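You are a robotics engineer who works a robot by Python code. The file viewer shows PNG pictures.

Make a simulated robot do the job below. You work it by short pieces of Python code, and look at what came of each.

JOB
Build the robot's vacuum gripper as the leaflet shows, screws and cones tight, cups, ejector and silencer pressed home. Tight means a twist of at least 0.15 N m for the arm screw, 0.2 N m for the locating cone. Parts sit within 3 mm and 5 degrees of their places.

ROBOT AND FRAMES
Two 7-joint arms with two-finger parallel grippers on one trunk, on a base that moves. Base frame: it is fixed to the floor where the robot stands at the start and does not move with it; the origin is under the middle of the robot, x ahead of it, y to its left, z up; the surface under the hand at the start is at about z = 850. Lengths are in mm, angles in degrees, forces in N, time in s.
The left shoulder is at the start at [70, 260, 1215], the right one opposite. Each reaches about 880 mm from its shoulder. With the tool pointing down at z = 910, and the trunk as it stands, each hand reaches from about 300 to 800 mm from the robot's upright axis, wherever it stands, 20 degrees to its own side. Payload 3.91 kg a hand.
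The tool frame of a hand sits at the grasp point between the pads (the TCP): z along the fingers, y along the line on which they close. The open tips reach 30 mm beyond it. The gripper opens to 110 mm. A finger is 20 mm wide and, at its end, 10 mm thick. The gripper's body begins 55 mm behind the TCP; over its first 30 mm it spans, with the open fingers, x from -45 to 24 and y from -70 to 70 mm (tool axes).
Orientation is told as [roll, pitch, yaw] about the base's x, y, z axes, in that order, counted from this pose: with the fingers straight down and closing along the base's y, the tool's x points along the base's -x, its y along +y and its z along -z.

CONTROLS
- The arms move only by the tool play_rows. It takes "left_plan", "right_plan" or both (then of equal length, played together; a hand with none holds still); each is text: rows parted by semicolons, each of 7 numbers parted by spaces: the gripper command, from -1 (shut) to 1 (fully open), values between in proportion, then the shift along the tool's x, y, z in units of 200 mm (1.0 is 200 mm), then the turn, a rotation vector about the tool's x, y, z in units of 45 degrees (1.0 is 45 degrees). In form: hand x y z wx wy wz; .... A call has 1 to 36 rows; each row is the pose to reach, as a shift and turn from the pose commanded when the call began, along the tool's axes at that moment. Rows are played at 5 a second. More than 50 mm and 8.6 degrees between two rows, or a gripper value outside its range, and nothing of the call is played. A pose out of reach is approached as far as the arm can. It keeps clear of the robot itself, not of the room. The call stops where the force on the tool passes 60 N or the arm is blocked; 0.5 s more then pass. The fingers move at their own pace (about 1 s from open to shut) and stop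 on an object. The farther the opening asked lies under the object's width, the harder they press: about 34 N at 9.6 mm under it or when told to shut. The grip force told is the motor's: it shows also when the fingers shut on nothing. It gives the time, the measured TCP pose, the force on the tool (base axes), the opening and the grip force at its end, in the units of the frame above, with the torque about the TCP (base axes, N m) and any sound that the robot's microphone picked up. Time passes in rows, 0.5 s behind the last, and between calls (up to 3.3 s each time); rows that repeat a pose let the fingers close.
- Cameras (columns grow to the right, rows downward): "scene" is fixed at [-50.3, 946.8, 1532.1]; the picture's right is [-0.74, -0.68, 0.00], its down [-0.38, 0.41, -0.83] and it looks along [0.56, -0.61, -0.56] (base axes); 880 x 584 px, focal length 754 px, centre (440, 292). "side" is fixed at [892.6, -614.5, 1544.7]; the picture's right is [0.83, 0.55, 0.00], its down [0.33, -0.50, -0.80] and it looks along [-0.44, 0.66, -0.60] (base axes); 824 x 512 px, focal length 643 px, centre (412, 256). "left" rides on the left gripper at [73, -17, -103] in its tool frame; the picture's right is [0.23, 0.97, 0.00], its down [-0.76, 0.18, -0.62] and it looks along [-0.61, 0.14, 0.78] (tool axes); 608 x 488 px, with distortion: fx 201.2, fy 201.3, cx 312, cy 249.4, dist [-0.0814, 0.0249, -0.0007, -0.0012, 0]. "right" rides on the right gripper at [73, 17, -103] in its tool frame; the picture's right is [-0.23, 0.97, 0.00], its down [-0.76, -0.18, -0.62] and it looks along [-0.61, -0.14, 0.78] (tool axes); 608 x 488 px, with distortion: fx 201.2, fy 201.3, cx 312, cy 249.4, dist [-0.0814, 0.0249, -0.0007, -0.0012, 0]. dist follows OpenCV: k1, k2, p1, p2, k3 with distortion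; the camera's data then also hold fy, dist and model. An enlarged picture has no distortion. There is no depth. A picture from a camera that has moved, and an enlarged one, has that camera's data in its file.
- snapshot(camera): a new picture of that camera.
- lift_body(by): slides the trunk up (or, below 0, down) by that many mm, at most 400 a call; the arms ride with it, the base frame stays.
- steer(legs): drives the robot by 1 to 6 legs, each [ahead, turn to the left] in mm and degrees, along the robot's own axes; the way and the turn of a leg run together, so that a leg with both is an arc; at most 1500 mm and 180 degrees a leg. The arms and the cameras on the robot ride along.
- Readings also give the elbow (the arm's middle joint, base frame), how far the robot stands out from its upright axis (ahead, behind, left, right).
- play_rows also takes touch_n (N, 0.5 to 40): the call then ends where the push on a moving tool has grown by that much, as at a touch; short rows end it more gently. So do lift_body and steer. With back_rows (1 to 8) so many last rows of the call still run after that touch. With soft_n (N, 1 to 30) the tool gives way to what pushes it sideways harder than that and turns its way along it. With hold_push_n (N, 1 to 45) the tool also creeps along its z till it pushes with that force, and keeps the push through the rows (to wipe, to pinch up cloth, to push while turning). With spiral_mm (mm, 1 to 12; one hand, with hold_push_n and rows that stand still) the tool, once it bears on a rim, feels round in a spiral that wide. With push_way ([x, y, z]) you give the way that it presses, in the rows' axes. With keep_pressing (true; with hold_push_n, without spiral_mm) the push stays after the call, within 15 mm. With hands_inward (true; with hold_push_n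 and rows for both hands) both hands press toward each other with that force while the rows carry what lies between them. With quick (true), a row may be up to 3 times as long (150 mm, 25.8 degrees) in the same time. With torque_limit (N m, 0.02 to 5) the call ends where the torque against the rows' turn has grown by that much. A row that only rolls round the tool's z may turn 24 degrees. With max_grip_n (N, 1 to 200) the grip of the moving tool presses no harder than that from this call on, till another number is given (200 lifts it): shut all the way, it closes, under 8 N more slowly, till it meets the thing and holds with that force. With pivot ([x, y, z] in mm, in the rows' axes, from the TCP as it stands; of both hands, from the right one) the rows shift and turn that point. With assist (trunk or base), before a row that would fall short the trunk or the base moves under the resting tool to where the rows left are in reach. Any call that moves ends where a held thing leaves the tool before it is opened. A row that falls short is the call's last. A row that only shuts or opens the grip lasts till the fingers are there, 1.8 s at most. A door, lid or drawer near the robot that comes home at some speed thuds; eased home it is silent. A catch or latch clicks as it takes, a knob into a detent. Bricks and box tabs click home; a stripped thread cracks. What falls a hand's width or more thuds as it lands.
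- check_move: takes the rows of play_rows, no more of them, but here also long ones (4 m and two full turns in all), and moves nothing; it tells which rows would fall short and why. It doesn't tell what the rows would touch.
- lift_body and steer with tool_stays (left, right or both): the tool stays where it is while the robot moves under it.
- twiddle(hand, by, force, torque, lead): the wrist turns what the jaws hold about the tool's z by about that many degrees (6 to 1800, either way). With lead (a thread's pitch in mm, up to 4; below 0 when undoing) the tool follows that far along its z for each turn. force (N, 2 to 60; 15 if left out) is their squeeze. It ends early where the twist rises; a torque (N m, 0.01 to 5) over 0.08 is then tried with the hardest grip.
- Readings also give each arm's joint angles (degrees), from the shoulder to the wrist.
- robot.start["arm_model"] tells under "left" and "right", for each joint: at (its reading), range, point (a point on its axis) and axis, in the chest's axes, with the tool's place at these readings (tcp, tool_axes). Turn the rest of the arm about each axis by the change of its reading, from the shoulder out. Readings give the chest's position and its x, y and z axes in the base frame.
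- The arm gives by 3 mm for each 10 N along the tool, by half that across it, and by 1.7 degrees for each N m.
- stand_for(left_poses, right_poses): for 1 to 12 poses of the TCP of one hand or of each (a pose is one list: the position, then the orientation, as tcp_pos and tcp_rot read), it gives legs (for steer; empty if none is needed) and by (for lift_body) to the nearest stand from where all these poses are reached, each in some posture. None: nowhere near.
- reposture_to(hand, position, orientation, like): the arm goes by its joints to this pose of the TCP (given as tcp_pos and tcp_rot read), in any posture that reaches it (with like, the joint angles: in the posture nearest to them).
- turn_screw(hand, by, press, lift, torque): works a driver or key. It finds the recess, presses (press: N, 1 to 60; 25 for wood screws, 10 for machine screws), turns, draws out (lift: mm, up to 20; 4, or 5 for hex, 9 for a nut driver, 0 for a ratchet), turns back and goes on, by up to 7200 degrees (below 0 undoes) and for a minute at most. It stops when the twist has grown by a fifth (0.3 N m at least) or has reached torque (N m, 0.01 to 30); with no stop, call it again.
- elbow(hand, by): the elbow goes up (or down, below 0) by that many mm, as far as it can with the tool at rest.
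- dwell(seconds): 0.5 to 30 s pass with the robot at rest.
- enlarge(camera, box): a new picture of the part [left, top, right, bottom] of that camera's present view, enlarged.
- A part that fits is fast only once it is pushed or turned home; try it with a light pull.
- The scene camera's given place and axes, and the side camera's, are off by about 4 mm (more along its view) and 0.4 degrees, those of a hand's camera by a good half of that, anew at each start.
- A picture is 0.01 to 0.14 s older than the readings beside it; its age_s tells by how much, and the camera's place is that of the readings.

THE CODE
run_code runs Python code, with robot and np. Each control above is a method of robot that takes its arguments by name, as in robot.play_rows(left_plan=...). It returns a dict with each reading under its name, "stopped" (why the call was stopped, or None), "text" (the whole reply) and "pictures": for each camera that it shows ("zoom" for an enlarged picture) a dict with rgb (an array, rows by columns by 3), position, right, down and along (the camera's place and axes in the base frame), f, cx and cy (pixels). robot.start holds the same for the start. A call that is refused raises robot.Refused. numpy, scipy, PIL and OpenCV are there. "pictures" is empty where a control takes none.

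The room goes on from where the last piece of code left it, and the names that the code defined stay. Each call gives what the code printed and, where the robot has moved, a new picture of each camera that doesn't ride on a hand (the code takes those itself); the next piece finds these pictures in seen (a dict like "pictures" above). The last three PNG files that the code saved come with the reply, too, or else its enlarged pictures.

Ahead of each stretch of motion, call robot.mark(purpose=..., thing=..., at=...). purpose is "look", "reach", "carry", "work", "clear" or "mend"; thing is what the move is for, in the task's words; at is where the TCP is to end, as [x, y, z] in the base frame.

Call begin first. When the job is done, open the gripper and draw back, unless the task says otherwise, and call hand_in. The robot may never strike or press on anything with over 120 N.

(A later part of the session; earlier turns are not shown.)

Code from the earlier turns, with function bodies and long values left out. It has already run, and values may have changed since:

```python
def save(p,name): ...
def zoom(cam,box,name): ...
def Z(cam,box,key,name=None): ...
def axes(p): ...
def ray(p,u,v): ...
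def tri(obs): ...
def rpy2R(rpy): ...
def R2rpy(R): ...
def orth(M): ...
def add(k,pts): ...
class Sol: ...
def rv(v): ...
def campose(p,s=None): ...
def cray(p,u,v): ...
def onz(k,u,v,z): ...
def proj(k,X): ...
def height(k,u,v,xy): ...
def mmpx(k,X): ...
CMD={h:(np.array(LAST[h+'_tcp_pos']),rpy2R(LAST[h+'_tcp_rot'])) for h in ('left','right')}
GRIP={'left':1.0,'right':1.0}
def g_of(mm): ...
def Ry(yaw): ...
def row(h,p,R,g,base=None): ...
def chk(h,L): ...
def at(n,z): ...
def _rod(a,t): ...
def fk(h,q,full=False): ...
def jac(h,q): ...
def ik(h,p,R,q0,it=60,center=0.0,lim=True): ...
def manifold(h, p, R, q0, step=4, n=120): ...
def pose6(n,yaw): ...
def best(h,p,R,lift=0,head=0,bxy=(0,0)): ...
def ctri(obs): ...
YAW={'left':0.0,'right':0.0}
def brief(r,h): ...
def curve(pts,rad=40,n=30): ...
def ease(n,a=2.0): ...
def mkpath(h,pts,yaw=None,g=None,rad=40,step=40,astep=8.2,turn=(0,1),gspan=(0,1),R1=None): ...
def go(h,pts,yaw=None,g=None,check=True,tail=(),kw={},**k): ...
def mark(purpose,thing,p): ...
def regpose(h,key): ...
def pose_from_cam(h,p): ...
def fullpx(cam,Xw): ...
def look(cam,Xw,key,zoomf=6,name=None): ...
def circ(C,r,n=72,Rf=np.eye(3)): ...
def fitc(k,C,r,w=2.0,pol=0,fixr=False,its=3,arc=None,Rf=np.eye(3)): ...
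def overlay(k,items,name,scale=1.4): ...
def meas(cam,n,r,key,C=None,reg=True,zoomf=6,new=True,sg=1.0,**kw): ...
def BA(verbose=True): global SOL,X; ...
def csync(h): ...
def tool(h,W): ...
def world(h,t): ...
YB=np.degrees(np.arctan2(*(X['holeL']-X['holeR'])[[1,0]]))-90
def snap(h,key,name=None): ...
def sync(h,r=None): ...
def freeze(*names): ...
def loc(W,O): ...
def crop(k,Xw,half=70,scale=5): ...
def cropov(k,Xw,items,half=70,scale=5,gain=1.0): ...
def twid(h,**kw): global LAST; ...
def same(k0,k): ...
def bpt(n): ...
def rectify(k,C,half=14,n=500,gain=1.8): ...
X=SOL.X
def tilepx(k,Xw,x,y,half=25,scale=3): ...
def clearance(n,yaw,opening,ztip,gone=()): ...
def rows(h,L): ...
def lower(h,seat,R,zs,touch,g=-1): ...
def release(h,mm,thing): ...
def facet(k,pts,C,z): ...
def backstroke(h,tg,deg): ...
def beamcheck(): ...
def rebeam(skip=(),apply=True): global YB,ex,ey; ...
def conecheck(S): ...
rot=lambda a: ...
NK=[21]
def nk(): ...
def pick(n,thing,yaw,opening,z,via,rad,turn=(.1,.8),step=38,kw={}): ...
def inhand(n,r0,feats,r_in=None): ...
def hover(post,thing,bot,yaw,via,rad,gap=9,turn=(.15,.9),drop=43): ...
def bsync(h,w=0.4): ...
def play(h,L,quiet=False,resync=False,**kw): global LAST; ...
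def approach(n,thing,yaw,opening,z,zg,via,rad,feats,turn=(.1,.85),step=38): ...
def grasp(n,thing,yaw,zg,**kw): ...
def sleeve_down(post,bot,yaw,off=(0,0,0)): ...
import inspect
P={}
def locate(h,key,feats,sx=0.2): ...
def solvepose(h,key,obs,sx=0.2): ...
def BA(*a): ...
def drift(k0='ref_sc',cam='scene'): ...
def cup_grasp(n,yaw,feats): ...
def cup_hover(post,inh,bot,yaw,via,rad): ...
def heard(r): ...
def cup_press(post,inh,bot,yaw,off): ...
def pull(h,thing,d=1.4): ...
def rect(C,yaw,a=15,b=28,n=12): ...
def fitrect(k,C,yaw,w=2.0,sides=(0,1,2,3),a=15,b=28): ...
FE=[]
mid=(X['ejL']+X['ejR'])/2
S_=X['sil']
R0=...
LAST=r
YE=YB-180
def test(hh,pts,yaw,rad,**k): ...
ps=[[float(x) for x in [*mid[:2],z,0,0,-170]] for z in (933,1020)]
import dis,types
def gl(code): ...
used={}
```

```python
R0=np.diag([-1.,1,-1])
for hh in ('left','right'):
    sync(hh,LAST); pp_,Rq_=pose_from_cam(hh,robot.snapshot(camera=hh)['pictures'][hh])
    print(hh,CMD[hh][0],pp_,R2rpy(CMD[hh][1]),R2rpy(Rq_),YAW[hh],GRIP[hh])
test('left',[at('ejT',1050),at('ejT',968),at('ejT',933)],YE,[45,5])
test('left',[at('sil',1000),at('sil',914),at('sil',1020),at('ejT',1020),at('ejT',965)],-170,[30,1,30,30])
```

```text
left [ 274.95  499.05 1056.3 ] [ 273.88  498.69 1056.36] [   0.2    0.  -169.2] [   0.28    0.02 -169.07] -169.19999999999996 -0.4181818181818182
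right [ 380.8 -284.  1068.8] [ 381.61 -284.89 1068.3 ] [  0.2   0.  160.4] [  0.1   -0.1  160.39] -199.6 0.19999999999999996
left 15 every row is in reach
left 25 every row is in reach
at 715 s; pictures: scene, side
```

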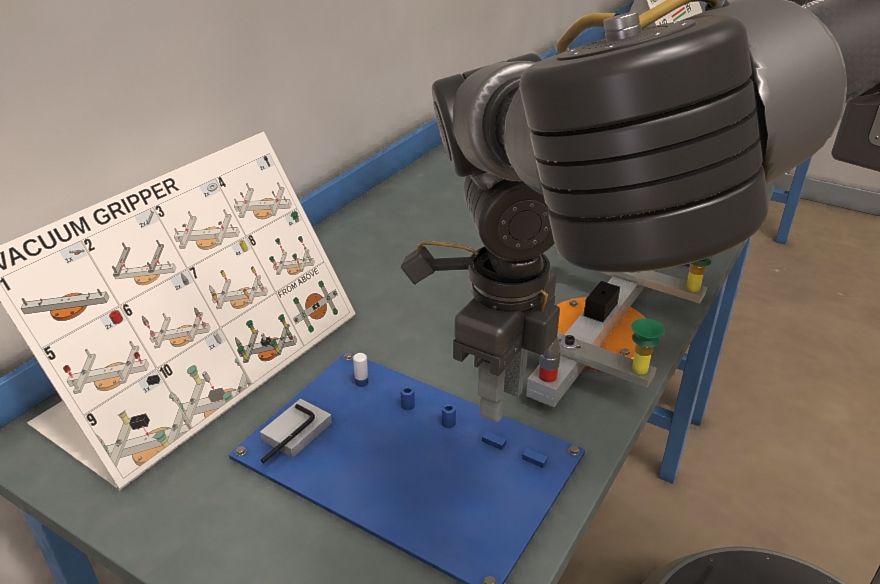

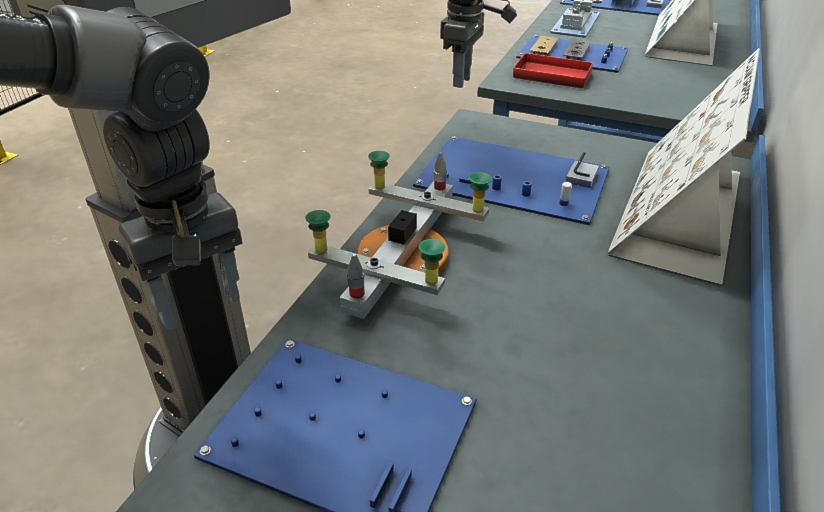

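```python
h='left'; print(X['ejT'],YE,mid)
mark('mend','ejector',at('ejT',933.6))
r=go(h,[at('ejT',1050),at('ejT',968)],yaw=YE,g=g_of(66),gspan=(.15,.6),rad=[45],step=38)
k='L40'; snap(h,k); locate(h,k,FE,sx=0.15)
look(h,X['ejT'],k+'a',3); C,yw=fitrect(k+'a',X['ejT'],YB,2.5); print(tool(h,C),C-X['ejT']); overlay(k+'a',[rect(C,yw),circ(C,4.35,16)],'a.png',2)
look('side',mid+[0,0,8],'t2',10,'c.png')
```

```text
[376.25 136.06 927.29] -170.03017480263622 [376.25 136.06 897.29]
t 718.6 stop: None | p [375.6 135.9 967.5] rot [  -0.1   -0.1 -169.9] F [-1.   0.4  0.7] M [0. 0. 0.] open 66.0 grip 0.1
   q [  79.9   17.5 -115.8  116.1  -67.8  -21.    17. ] read-cmd [-0.65 -0.16 -0.5 ] chest z 1401.3
   >> left joints allow a turn about the tool's z of: [190.0, -150.0]
L40 pose [375.76 135.3  967.23] [  -0.12   -0.05 -169.82] | cam-read [ 1.13  0.45 -0.67] pose-cmd [-0.49 -0.76 -0.77]
fbA L40_fbA [423.27 179.88 867.2 ] d [-0.92 -0.16] r 6.70 e 0.03
fbB L40_fbB [435.44 110.61 867.2 ] d [-0.68 -0.22] r 6.86 e 0.07
   -> [376.36 135.49 967.08] [  -0.13    0.03 -169.86] minus cmd [ 0.11 -0.57 -0.92] minus read [ 0.76 -0.41 -0.42] cost 1.3
rect [376.   135.71 927.29] yaw 10.10 side res [0.02 0.02 0.02 0.02]
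[-0.34 -0.2  39.8 ] [-0.25 -0.35  0.  ]
at 719 s; pictures: scene, side, a.png, c.png
```

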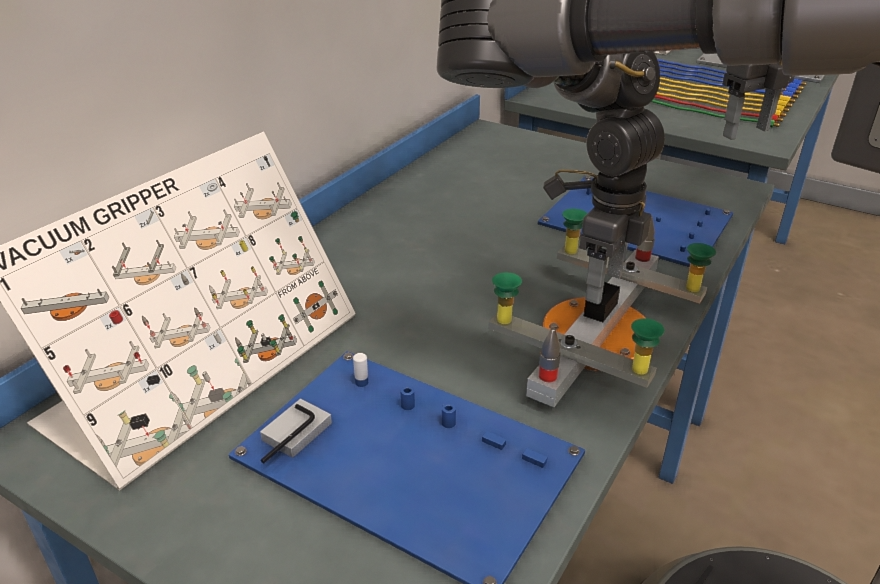

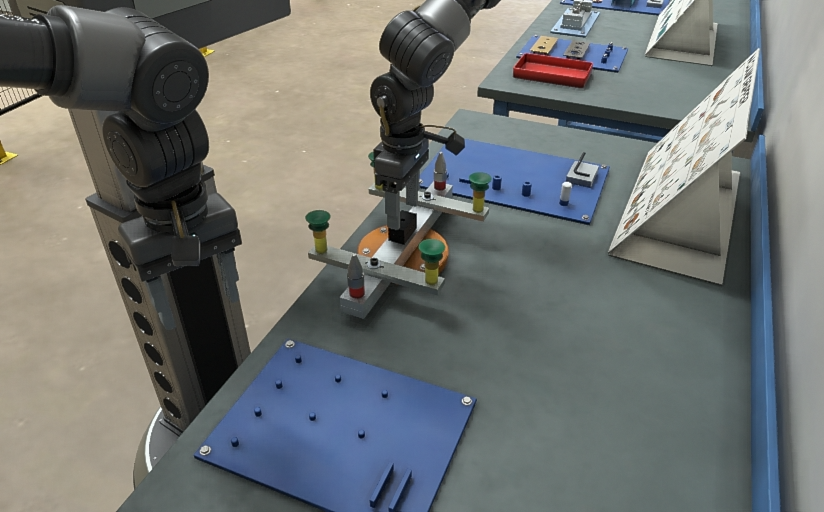

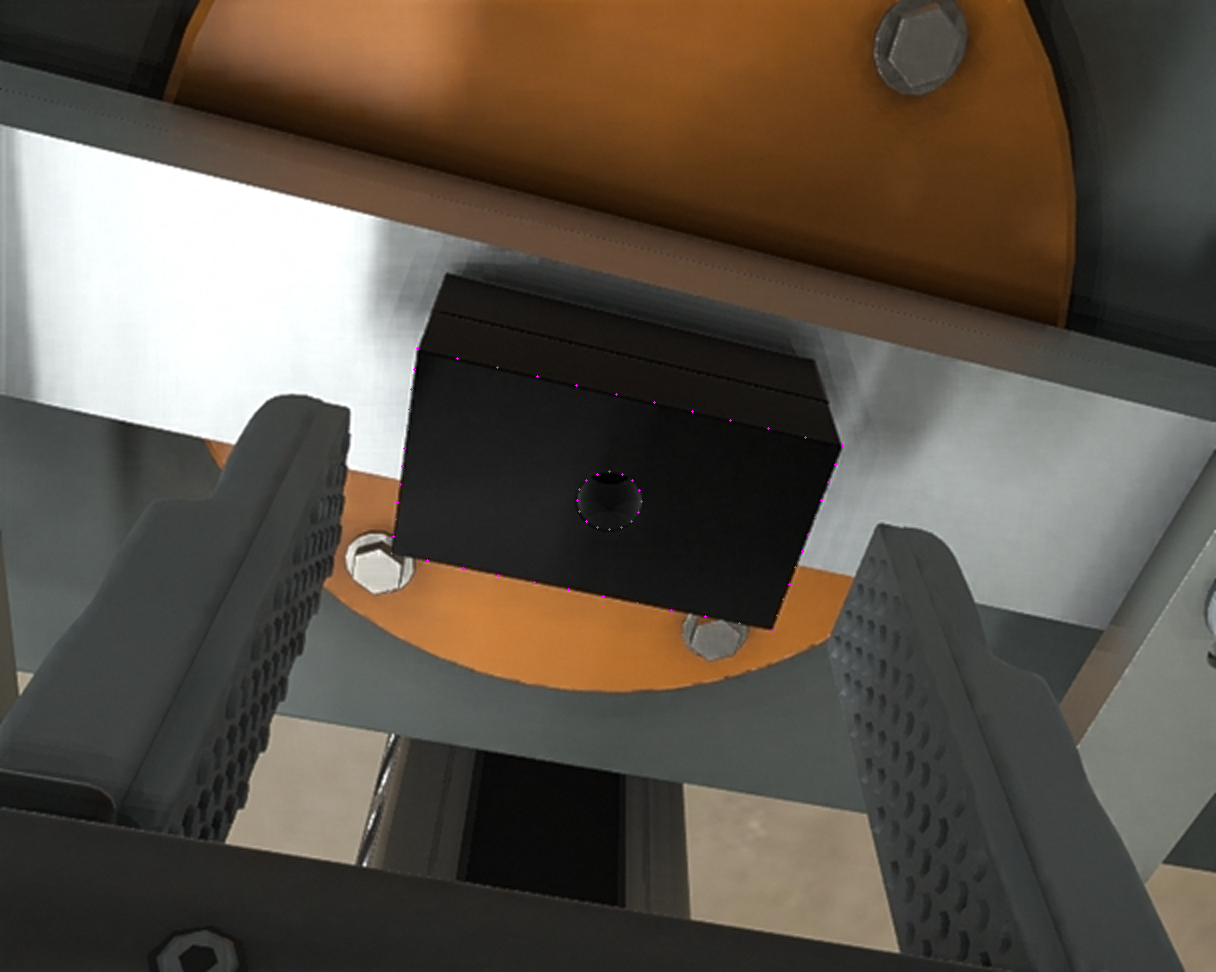

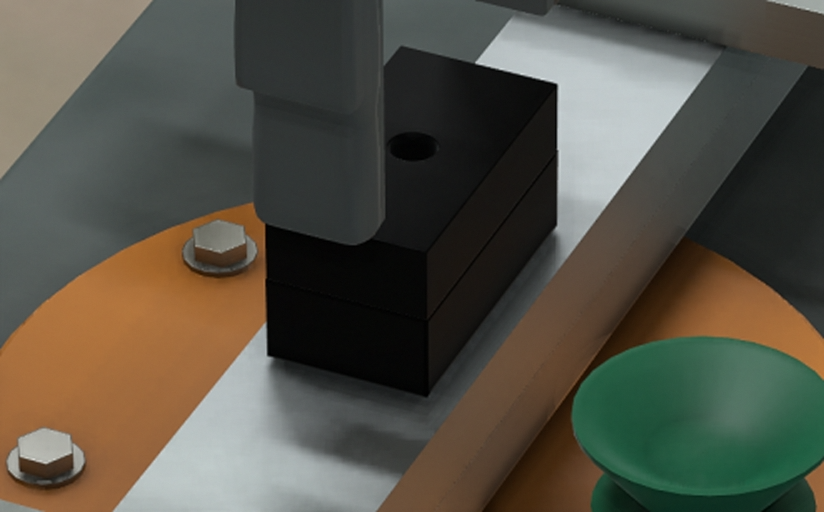

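```python
X['ejT']=np.r_[C[:2],927.3]
bsync(h); tg=at('ejT',934.4); mark('mend','ejector',tg)
r=go(h,[tg],yaw=YE,step=14,tail=[(tg,Ry(YE),-1)])
assert abs(r['left_opening']-55)<2
k='L41'; snap(h,k); locate(h,k,FE,sx=0.15); bsync(h)
look(h,X['ejT'],k+'a',3); C,yw=fitrect(k+'a',X['ejT']+[0,0,.8],YB,2,sides=(1,2,3)); top=tool(h,C); print(top,C-X['ejT'],yw-180-R2rpy(SOL.pose[k][0])[2])
overlay(k+'a',[rect(C,yw),circ(C,4.35,16)],'a.png',1)
look('side',mid+[0,0,8],'t2',10,'c.png')
```

```text
t 720.8 stop: None | p [378.3 136.7 935.6] rot [  -0.1   -0.1 -170. ] F [ 0.1  0.2 -0.3] M [-0.02 -0.02  0.  ] open 55.4 grip 33.9
   q [  76.4   17.  -118.   111.1  -64.2  -23.3   12.2] read-cmd [2.3  0.99 1.2 ] chest z 1402.7
   >> left joints allow a turn about the tool's z of: [190.0, -160.0]
L41 pose [377.9  135.8  934.99] [  -0.09   -0.03 -169.83] | cam-read [-0.74 -0.56 -1.79] pose-cmd [1.9  0.08 0.59]
fbA L41_fbA [423.77 180.85 867.2 ] d [-0.42  0.8 ] r 5.50 e 0.15
   (not used)
fbB L41_fbB [437.2  110.52 867.2 ] d [ 1.08 -0.3 ] r 6.94 e 0.04
   -> [377.05 136.01 934.98] [  -0.13   -0.12 -169.85] minus cmd [1.06 0.3  0.58] minus read [-1.25 -0.69 -0.62] cost 2.0
rect [376.22 136.46 928.1 ] yaw 10.13 side res [-0.01  0.07  0.03]
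[-0.72 -0.57  6.88] [0.23 0.75 0.8 ] -0.02025055240684992
at 721 s; pictures: scene, side, a.png, c.png
```

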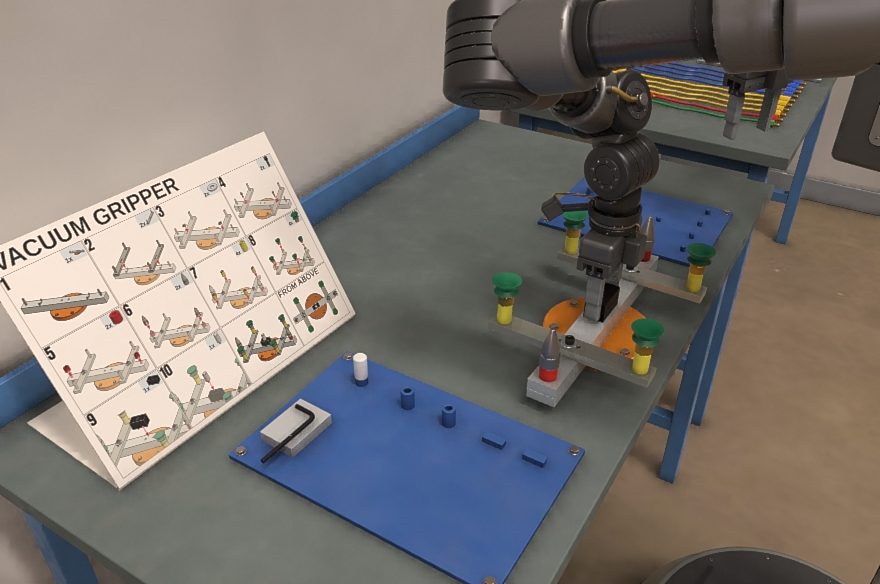

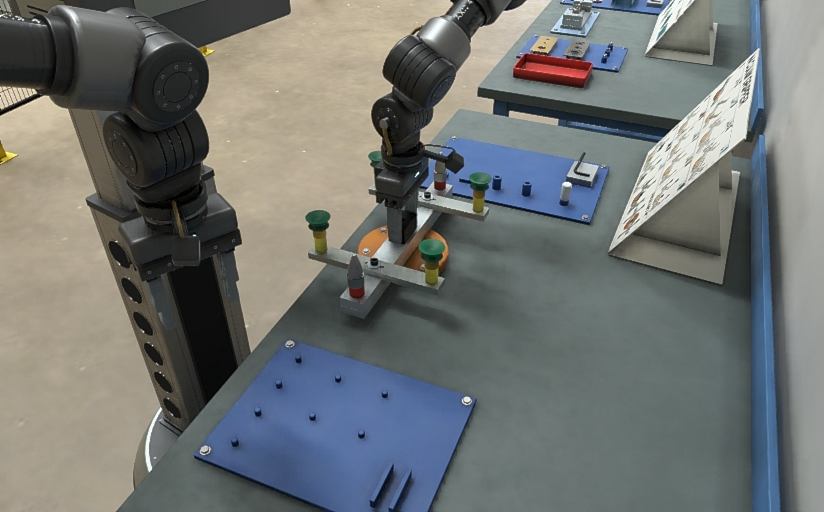

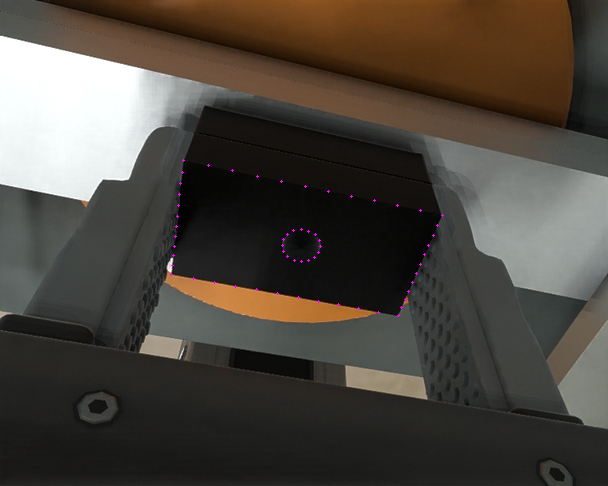

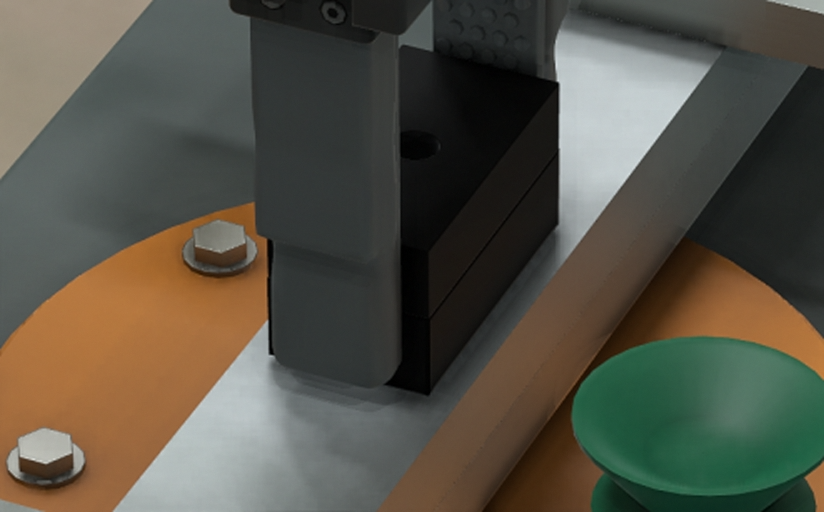

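```python
p0,Rc_=CMD[h]; rd0=np.array(LAST['left_tcp_pos']); mark('mend','ejector',p0-[0,0,1])
r=play(h,[(p0+[0,0,z],Rc_,-1) for z in (3,8,12)],touch_n=9)
d=np.array(r['left_tcp_pos'])-rd0; print(d)
assert not r['stopped']
d[2]=0; d=d*0.7 if np.linalg.norm(d)>0.5 else 0*d
r=play(h,[(p0-d+[0,0,z],Rc_,-1) for z in (10,8,6,4,2,0,-2,-4,-6,-8,-9)],touch_n=14)
print(np.array(r['left_tcp_pos'])-rd0)
look('side',mid+[0,0,8],'t2',10,'c.png')
```

```text
t 721.8 stop: None | p [376.5 136.5 948.2] rot [  -0.1   -0.1 -170. ] F [ 0.1  0.3 -1. ] M [ 0.   -0.04 -0.02] open 55.4 grip 33.8
   q [  77.7   17.2 -117.4  113.1  -65.4  -22.6   14.1] read-cmd [-0.55  0.49  1.22] chest z 1402.7
   >> left joints allow a turn about the tool's z of: [190.0, -160.0]
[-1.8 -0.2 12.6]
t 724.5 stop: stopped in row 11 (left hand): the force on the tool changed by as much as was asked; the commanded pose now lies on the row's line, as far along as the tool got | p [378.1 136.4 933.9] rot [  -0.1   -0.1 -170. ] F [-2.4 -1.4 -0.7] M [-0.05  0.01 -0.01] open 55.4 grip 34.1
   q [  76.    17.2 -117.7  110.9  -64.4  -23.5   11.9] read-cmd [-0.21  0.25  7.92] chest z 1403.3
   >> left joints allow a turn about the tool's z of: [190.0, -160.0]
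   >> heard: snap
   >> stopped in row 11 (left hand): the force on the tool changed by as much as was asked; the commanded pose now lies on the row's line, as far along as the tool got
[-0.2 -0.3 -1.7]
at 725 s; pictures: scene, side, c.png
```

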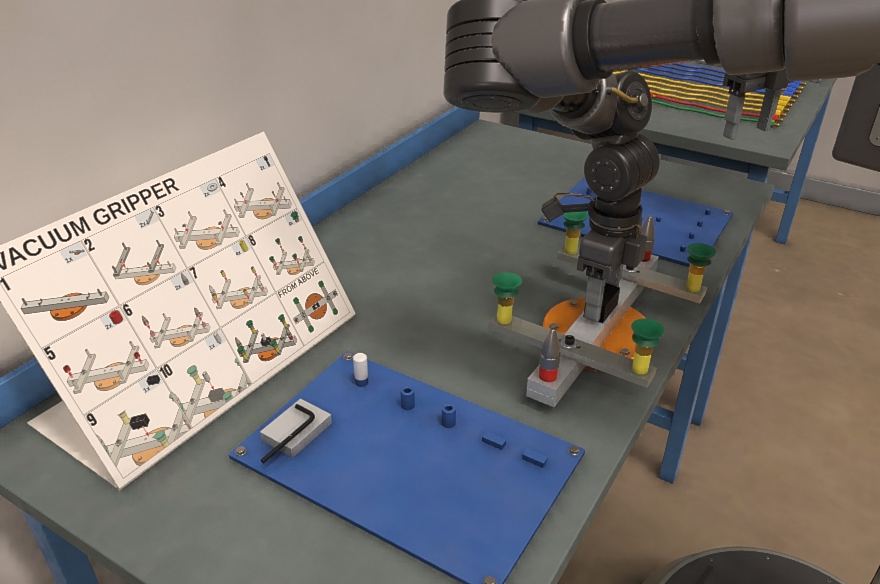

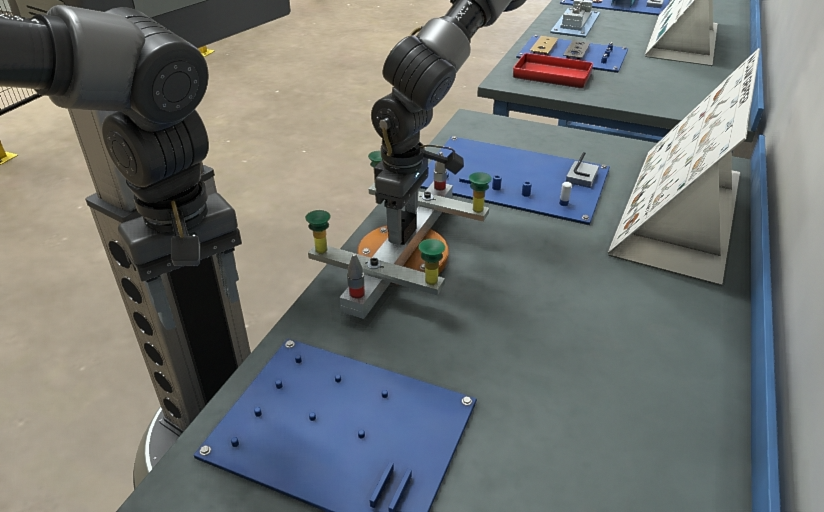

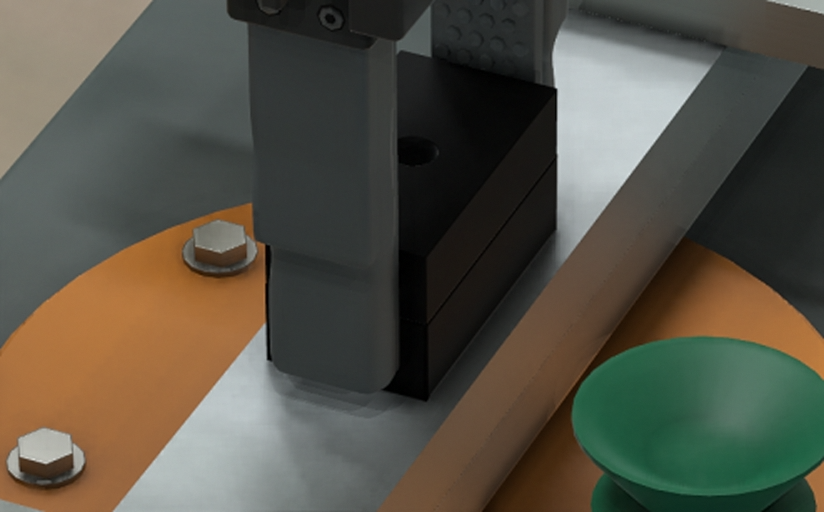

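```python
def check_and_release(h,thing,mm,d=0.8):
    p0,Rc_=CMD[h]; z0=LAST[h+'_tcp_pos'][2]; mark('work',thing,p0)
    r=play(h,[(p0+[0,0,d],Rc_,-1)]*3,quiet=True)
    rose=r[h+'_tcp_pos'][2]-z0
    print('pull: rose',round(rose,2),r[h+'_contact_force'],[l for l in r['text'].split('\n') if h+'_mean' in l or 'heard' in l])
    if heard(r) or rose>0.4: return False
    mark('clear',thing,p0+[0,0,40])
    r=play(h,[(p0-[0,0,.8],Rc_,-1),(p0-[0,0,.8],Rc_,-1),(p0-[0,0,.8],Rc_,g_of(mm))]); print(heard(r)); return not heard(r)
ok=check_and_release(h,'ejector',66); print(ok)
look('side',mid+[0,0,8],'t2',10,'c.png')
k='L42'; snap(h,k); locate(h,k,FE,sx=0.15); look(h,X['ejT'],k+'a',3); C,yw=fitrect(k+'a',X['ejT'],YB,2,sides=(1,2,3)); overlay(k+'a',[rect(C,yw),circ(C,4.35,16)],'a.png',1)
```

```text
pull: rose 0.0 [-2.6, -2.1, 0.5] ['left_mean force: [-2.71, -1.04, 0.26]']
t 726.7 stop: None | p [378.8 137.2 931.2] rot [  -0.1   -0.1 -170. ] F [ 0.3 -0.4  0.2] M [ 0.01 -0.01  0.  ] open 66.4 grip 0.1
   q [  75.9   17.2 -117.7  110.5  -64.2  -23.5   11.6] read-cmd [ 0.95  1.85 -1.8 ] chest z 1402.6
   >> left joints allow a turn about the tool's z of: [190.0, -160.0]
[]
True
L42 pose [378.32 136.11 931.  ] [  -0.09   -0.   -169.9 ] | cam-read [-1.01 -1.19 -0.42] pose-cmd [ 0.47  0.76 -2.  ]
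fbA L42_fbA [423.46 181.33 867.2 ] d [-0.73  1.29] r 5.40 e 0.17
   (not used)
fbB L42_fbB [436.63 111.26 867.2 ] d [0.51 0.43] r 6.90 e 0.03
   -> [377.92 135.84 931.11] [  -0.06   -0.04 -169.94] minus cmd [ 0.07  0.49 -1.89] minus read [-0.88 -1.36 -0.09] cost 0.6
rect [376.92 136.12 927.3 ] yaw 10.09 side res [-0.    0.04  0.7 ]
at 727 s; pictures: scene, side, c.png, a.png
```

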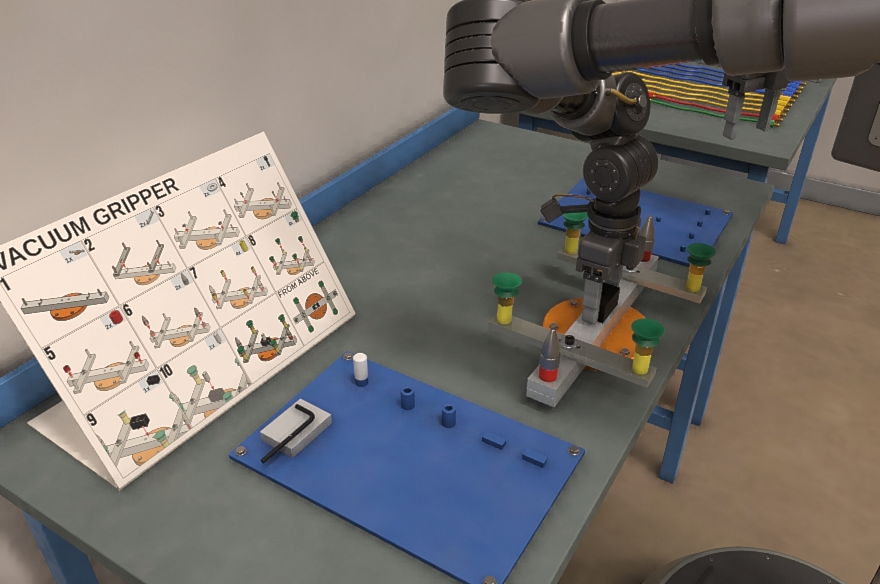

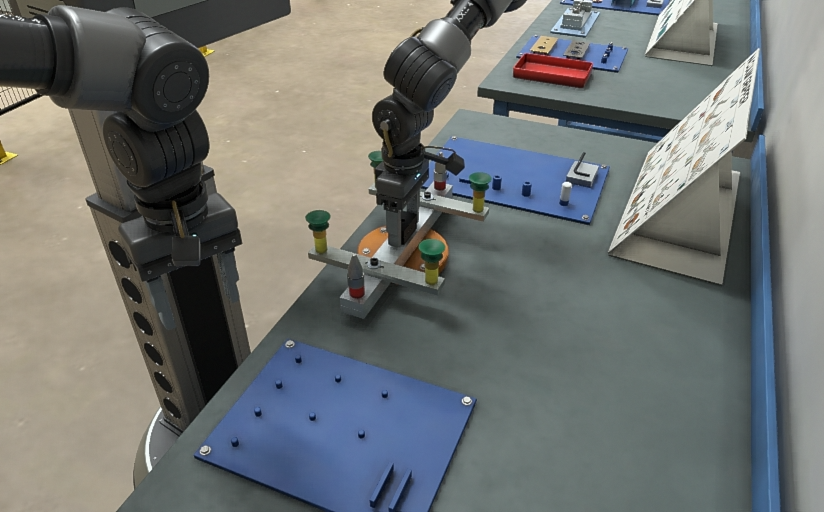

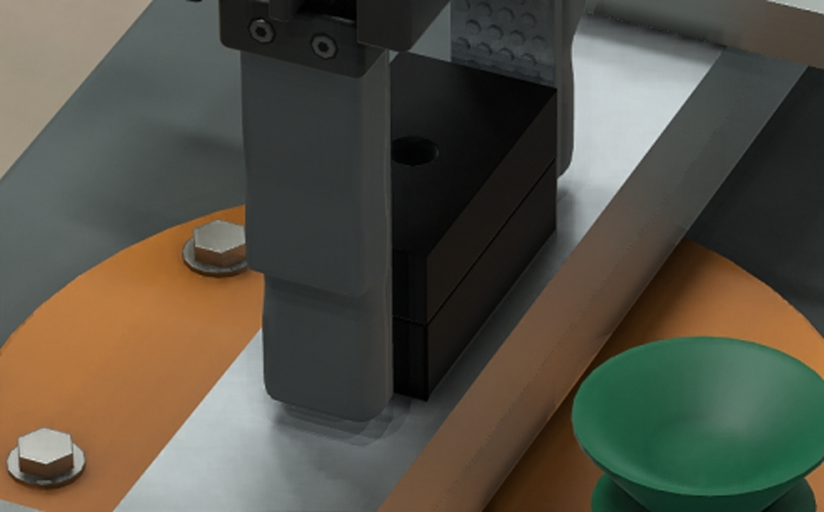

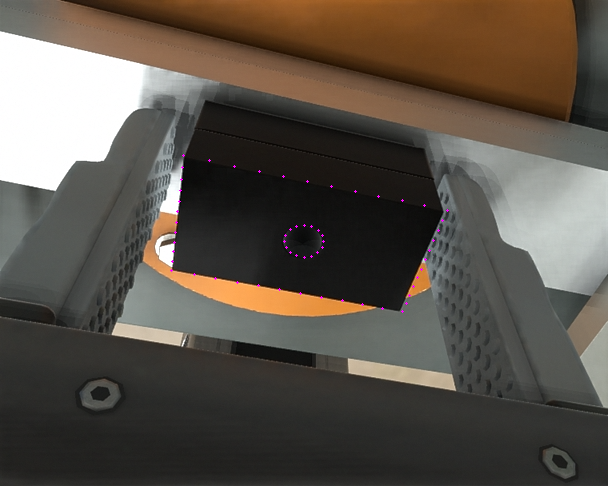

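```python
look('side',mid+[0,0,8],'ej_home',10)
def nk():
    NK[0]+=1; return ('L' if h=='left' else 'R')+str(NK[0])
sync(h,LAST); p0=CMD[h][0]
hov=at('sil',942); mark('reach','silencer',at('sil',912))
r=go(h,[[p0[0],p0[1],1030],at('sil',1020),hov],yaw=-170,g=g_of(29),gspan=(.25,.65),rad=[28,45],step=38)
k=nk(); snap(h,k); print(heard(r))
c,rr=meas(h,'w',8.6,k+'a',C=X['sil']-[0,0,1.5],reg=False,w=2.5); print(tool(h,c))
overlay(k+'a',[circ(c,rr,36),circ(c-[0,0,30.5],9,36)],'a.png',2)
same('ej_home','tmp'); save(P['tmp'],'c.png')
```

```text
t 730.2 stop: None | p [549.2 447.  942. ] rot [   0.2   -0.1 -170.1] F [0.3 0.5 0. ] M [-0.01 -0.01  0.01] open 28.7 grip 0.0
   q [  82.2   43.  -121.6   70.5  -53.     6.1  -48.7] read-cmd [0.19 0.89 0.  ] chest z 1402.3
   >> left joints allow a turn about the tool's z of: [130.0, -240.0]
L63 pose [548.99 445.98 942.08] [   0.14    0.04 -170.02] | cam-read [-0.13 -0.94  0.49] pose-cmd [-0.03 -0.12  0.08]
[]
w L63a [548.86 446.43 900.67] d [-0.15  0.33] r 9.02 e 0.02
[-0.08 -0.57 41.4 ]
at 730 s; pictures: scene, side, a.png, c.png
```

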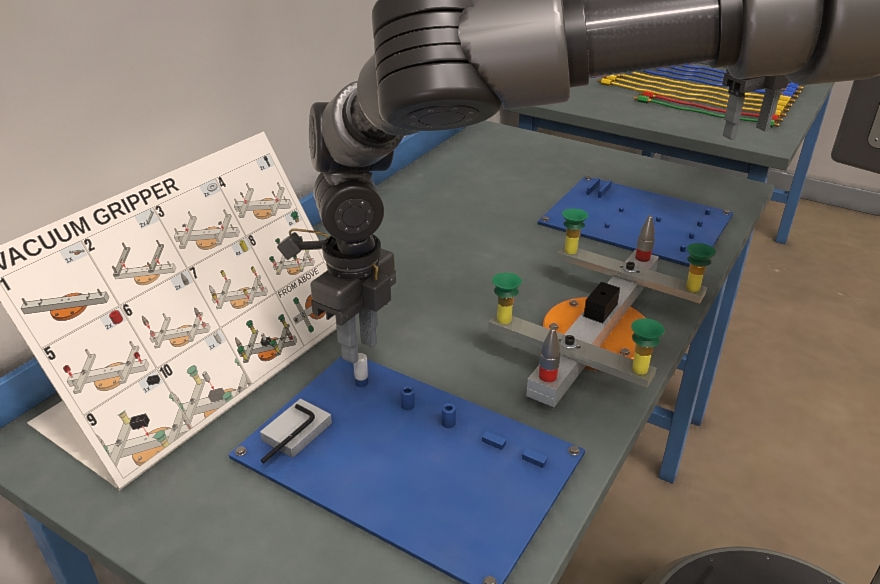

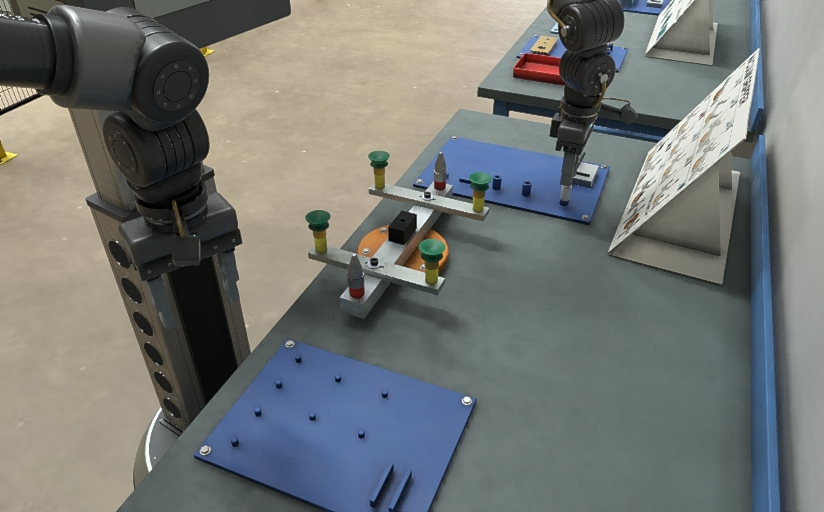

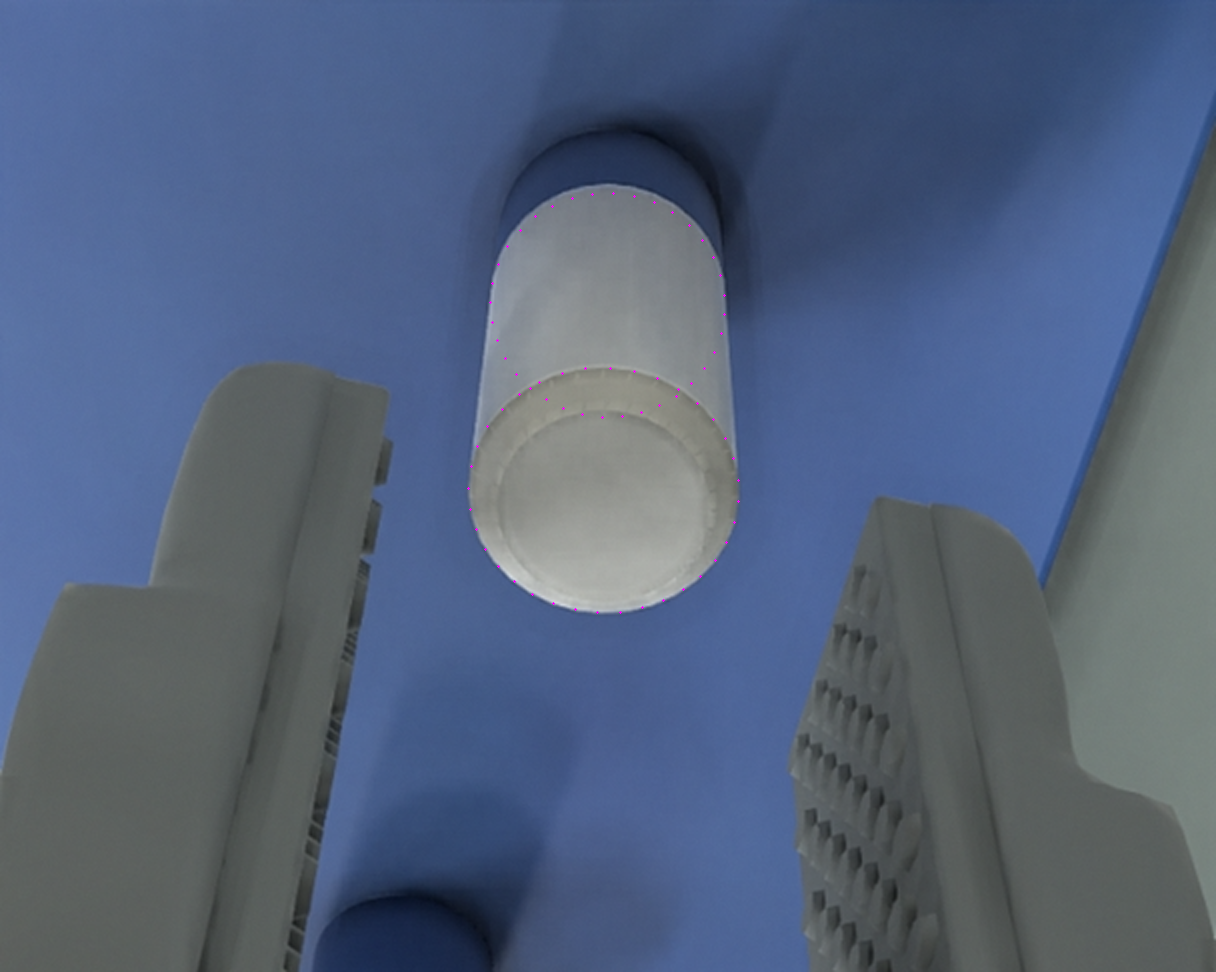

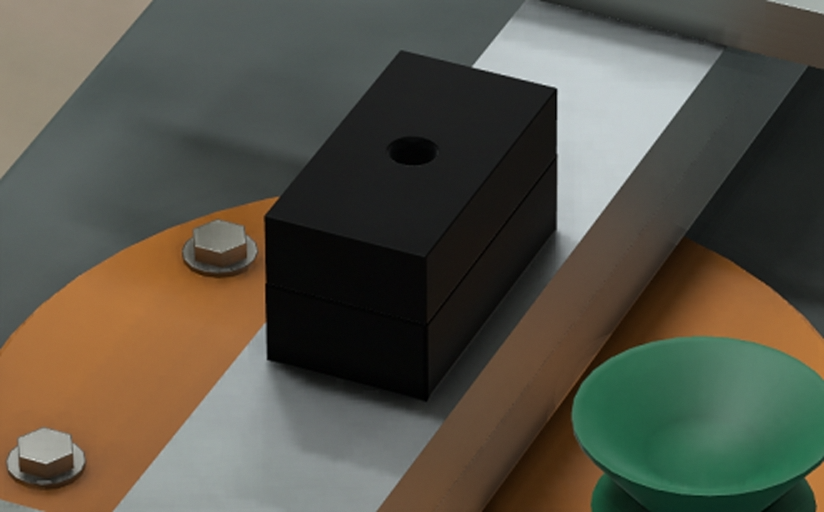

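```python
X['sil']=np.r_[c[:2]+[0.1,-.3],902.2]
r=grasp('sil','silencer',-170,912)
k=nk(); snap(h,k)
c,rr=meas(h,'w',9,k+'a',C=X['sil']-[0,0,1.5],reg=False,w=2.5); inh=tool(h,c); print(inh)
overlay(k+'a',[circ(c,rr,36),circ(c-[0,0,30.5],9,36),circ(c-[0,0,32.5],9,36)],'a.png',2)
```

```text
t 732.1 stop: None | p [548.4 446.1 911.2] rot [   0.1    0.  -170.1] F [-0.2  0.1  0.4] M [ 0.    0.01 -0.03] open 16.5 grip 34.1
   q [  78.3   40.9 -121.7   65.8  -50.1    6.7  -50. ] read-cmd [-0.56 -0.03 -0.8 ] chest z 1402.3
   >> left joints allow a turn about the tool's z of: [130.0, -250.0]
L64 pose [548.17 445.46 911.36] [   0.09   -0.03 -170.01] | cam-read [-0.17  0.33  0.77] pose-cmd [-0.78 -0.67 -0.64]
w L64a [548.33 445.99 900.7 ] d [-0.63 -0.14] r 8.96 e 0.05
[ 0.25 -0.51 10.66]
at 732 s; pictures: scene, side, a.png
```

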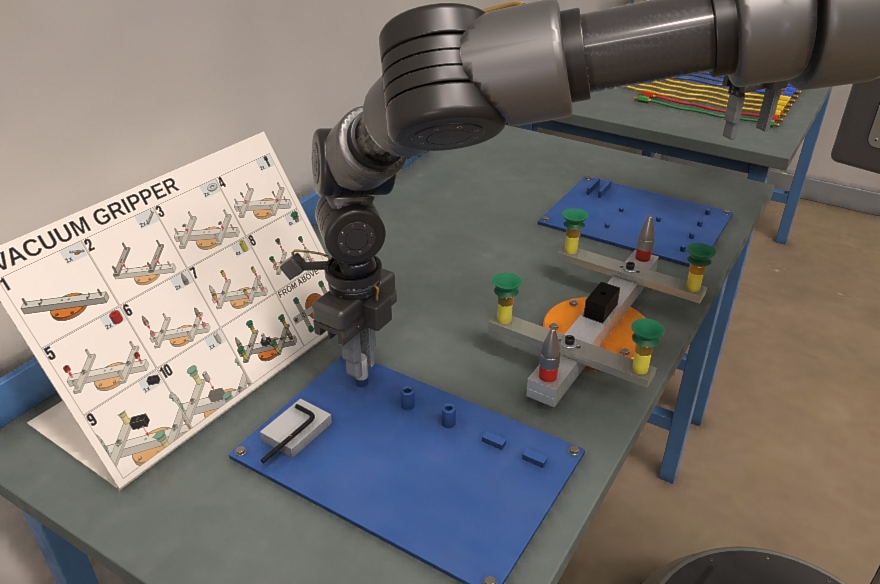

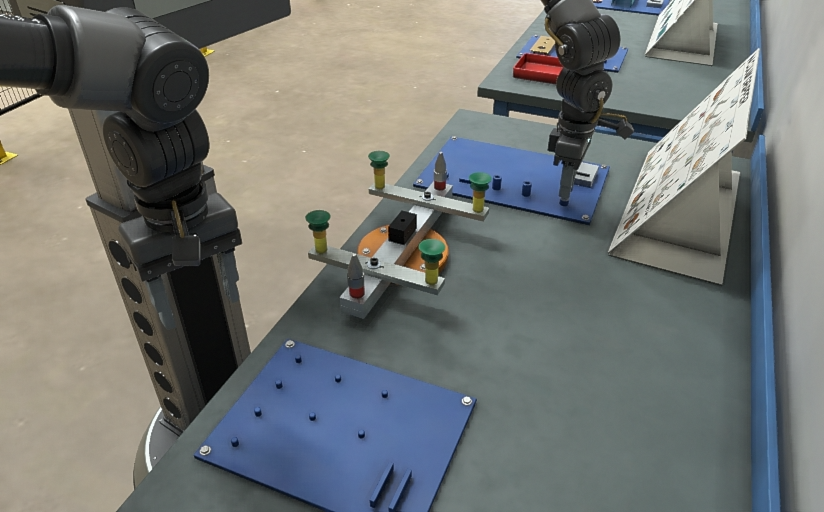

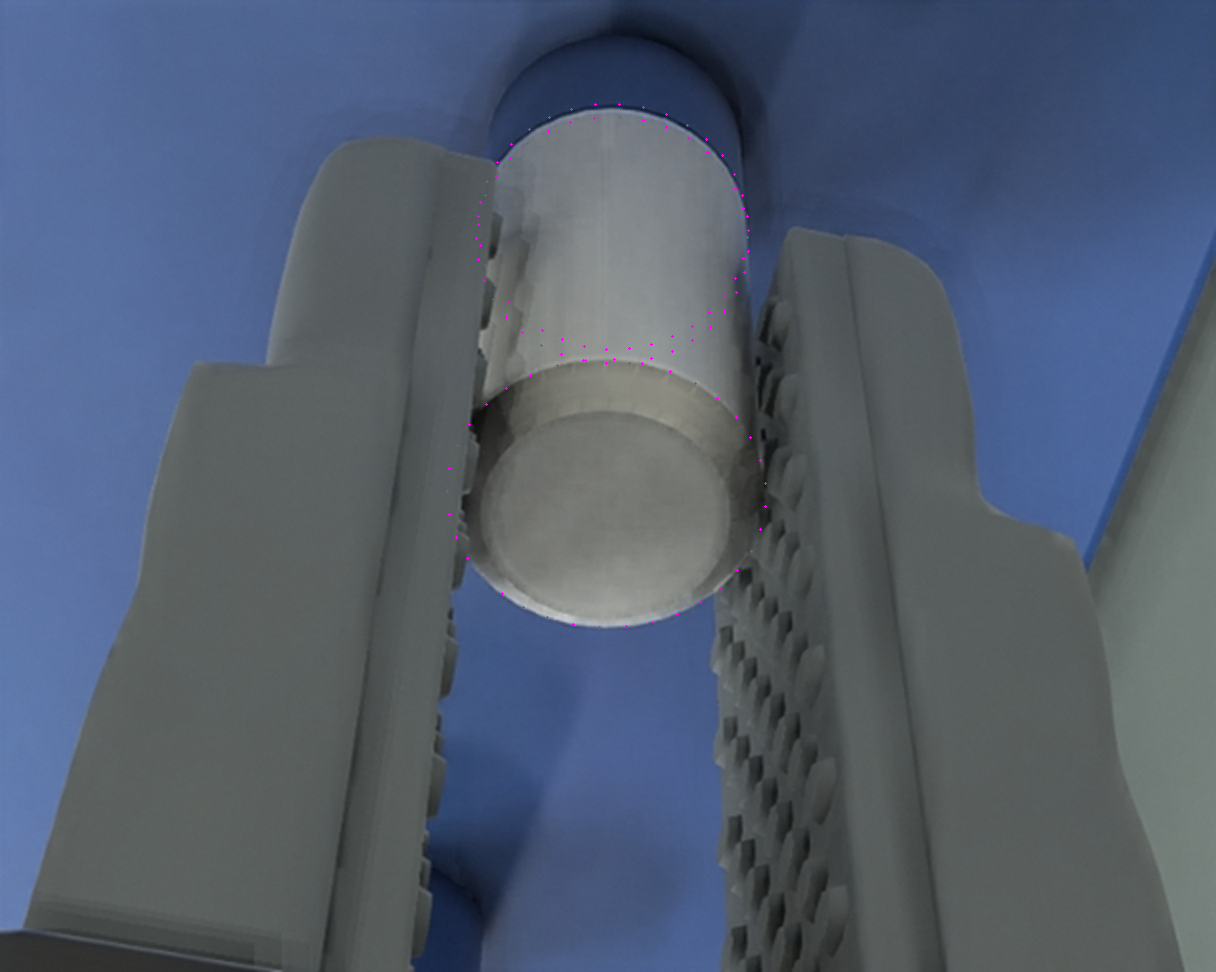

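```python
bot=np.array([inh[0],inh[1],inh[2]+31.7]); R=Ry(-170)
X['ejT']=np.r_[mid[:2],927.3]; seat=X['ejT']-R@bot; hov=seat+[0,0,17]
bsync(h); p0=CMD[h][0]; mark('carry','silencer',seat)
r=go(h,[[p0[0],p0[1],990],[515,215,1035],hov+[0,0,25],hov],yaw=-170,rad=[40,80,18],step=36)
k=nk(); snap(h,k); locate(h,k,FE,sx=0.15)
look(h,X['ejT']+[0,0,10],k+'a',3.3); C,yw=fitrect(k+'a',X['ejT'],YB,2,sides=(0,2,3)); print(C-X['ejT'],'bottom - hole',world(h,bot)-C)
c,rr=meas(h,'w',9,k+'b',C=world(h,inh),reg=False,w=2.); print(tool(h,c))
overlay(k+'a',[rect(C,yw),rect(C-[0,0,30],yw)[:12],circ(C,4.35,16),circ(world(h,bot),9,30),circ(c,9,30)],'a.png',2)
look('scene',X['ejT']+[0,0,10],'t1',10,'b.png'); look('side',X['ejT']+[0,0,10],'t2',10,'c.png')
```

```text
t 735.7 stop: None | p [375.9 138.3 987.5] rot [   0.1   -0.1 -170.1] F [ 0.5 -0.2  0.3] M [-0.01  0.01 -0.06] open 16.5 grip 33.8
   q [  83.6   17.  -117.3  119.   -66.8  -19.3   19.6] read-cmd [-0.2   2.79  0.84] chest z 1403.1
   >> left joints allow a turn about the tool's z of: [190.0, -150.0]
L65 pose [375.95 137.24 987.45] [   0.07    0.12 -170.1 ] | cam-read [ 0.74 -1.1   0.07] pose-cmd [-0.15  1.72  0.79]
fbA L65_fbA [424.57 180.42 867.2 ] d [0.38 0.37] r 6.72 e 0.03
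fbB L65_fbB [436.51 110.17 867.2 ] d [ 0.39 -0.65] r 4.95 e 0.12
   (not used)
   -> [375.7  137.   987.46] [   0.11    0.06 -170.1 ] minus cmd [-0.4   1.49  0.8 ] minus read [-0.2  -1.3  -0.04] cost 0.4
rect [376.12 136.24 927.3 ] yaw 10.07 side res [0.01 0.11 0.16]
[-0.14  0.18  0.  ] bottom - hole [-0.21  1.24 17.8 ]
w L65b [375.85 137.58 976.8 ] d [-0.01  0.06] r 8.94 e 0.05
[ 0.24 -0.57 10.66]
at 736 s; pictures: scene, side, a.png, b.png, c.png
```

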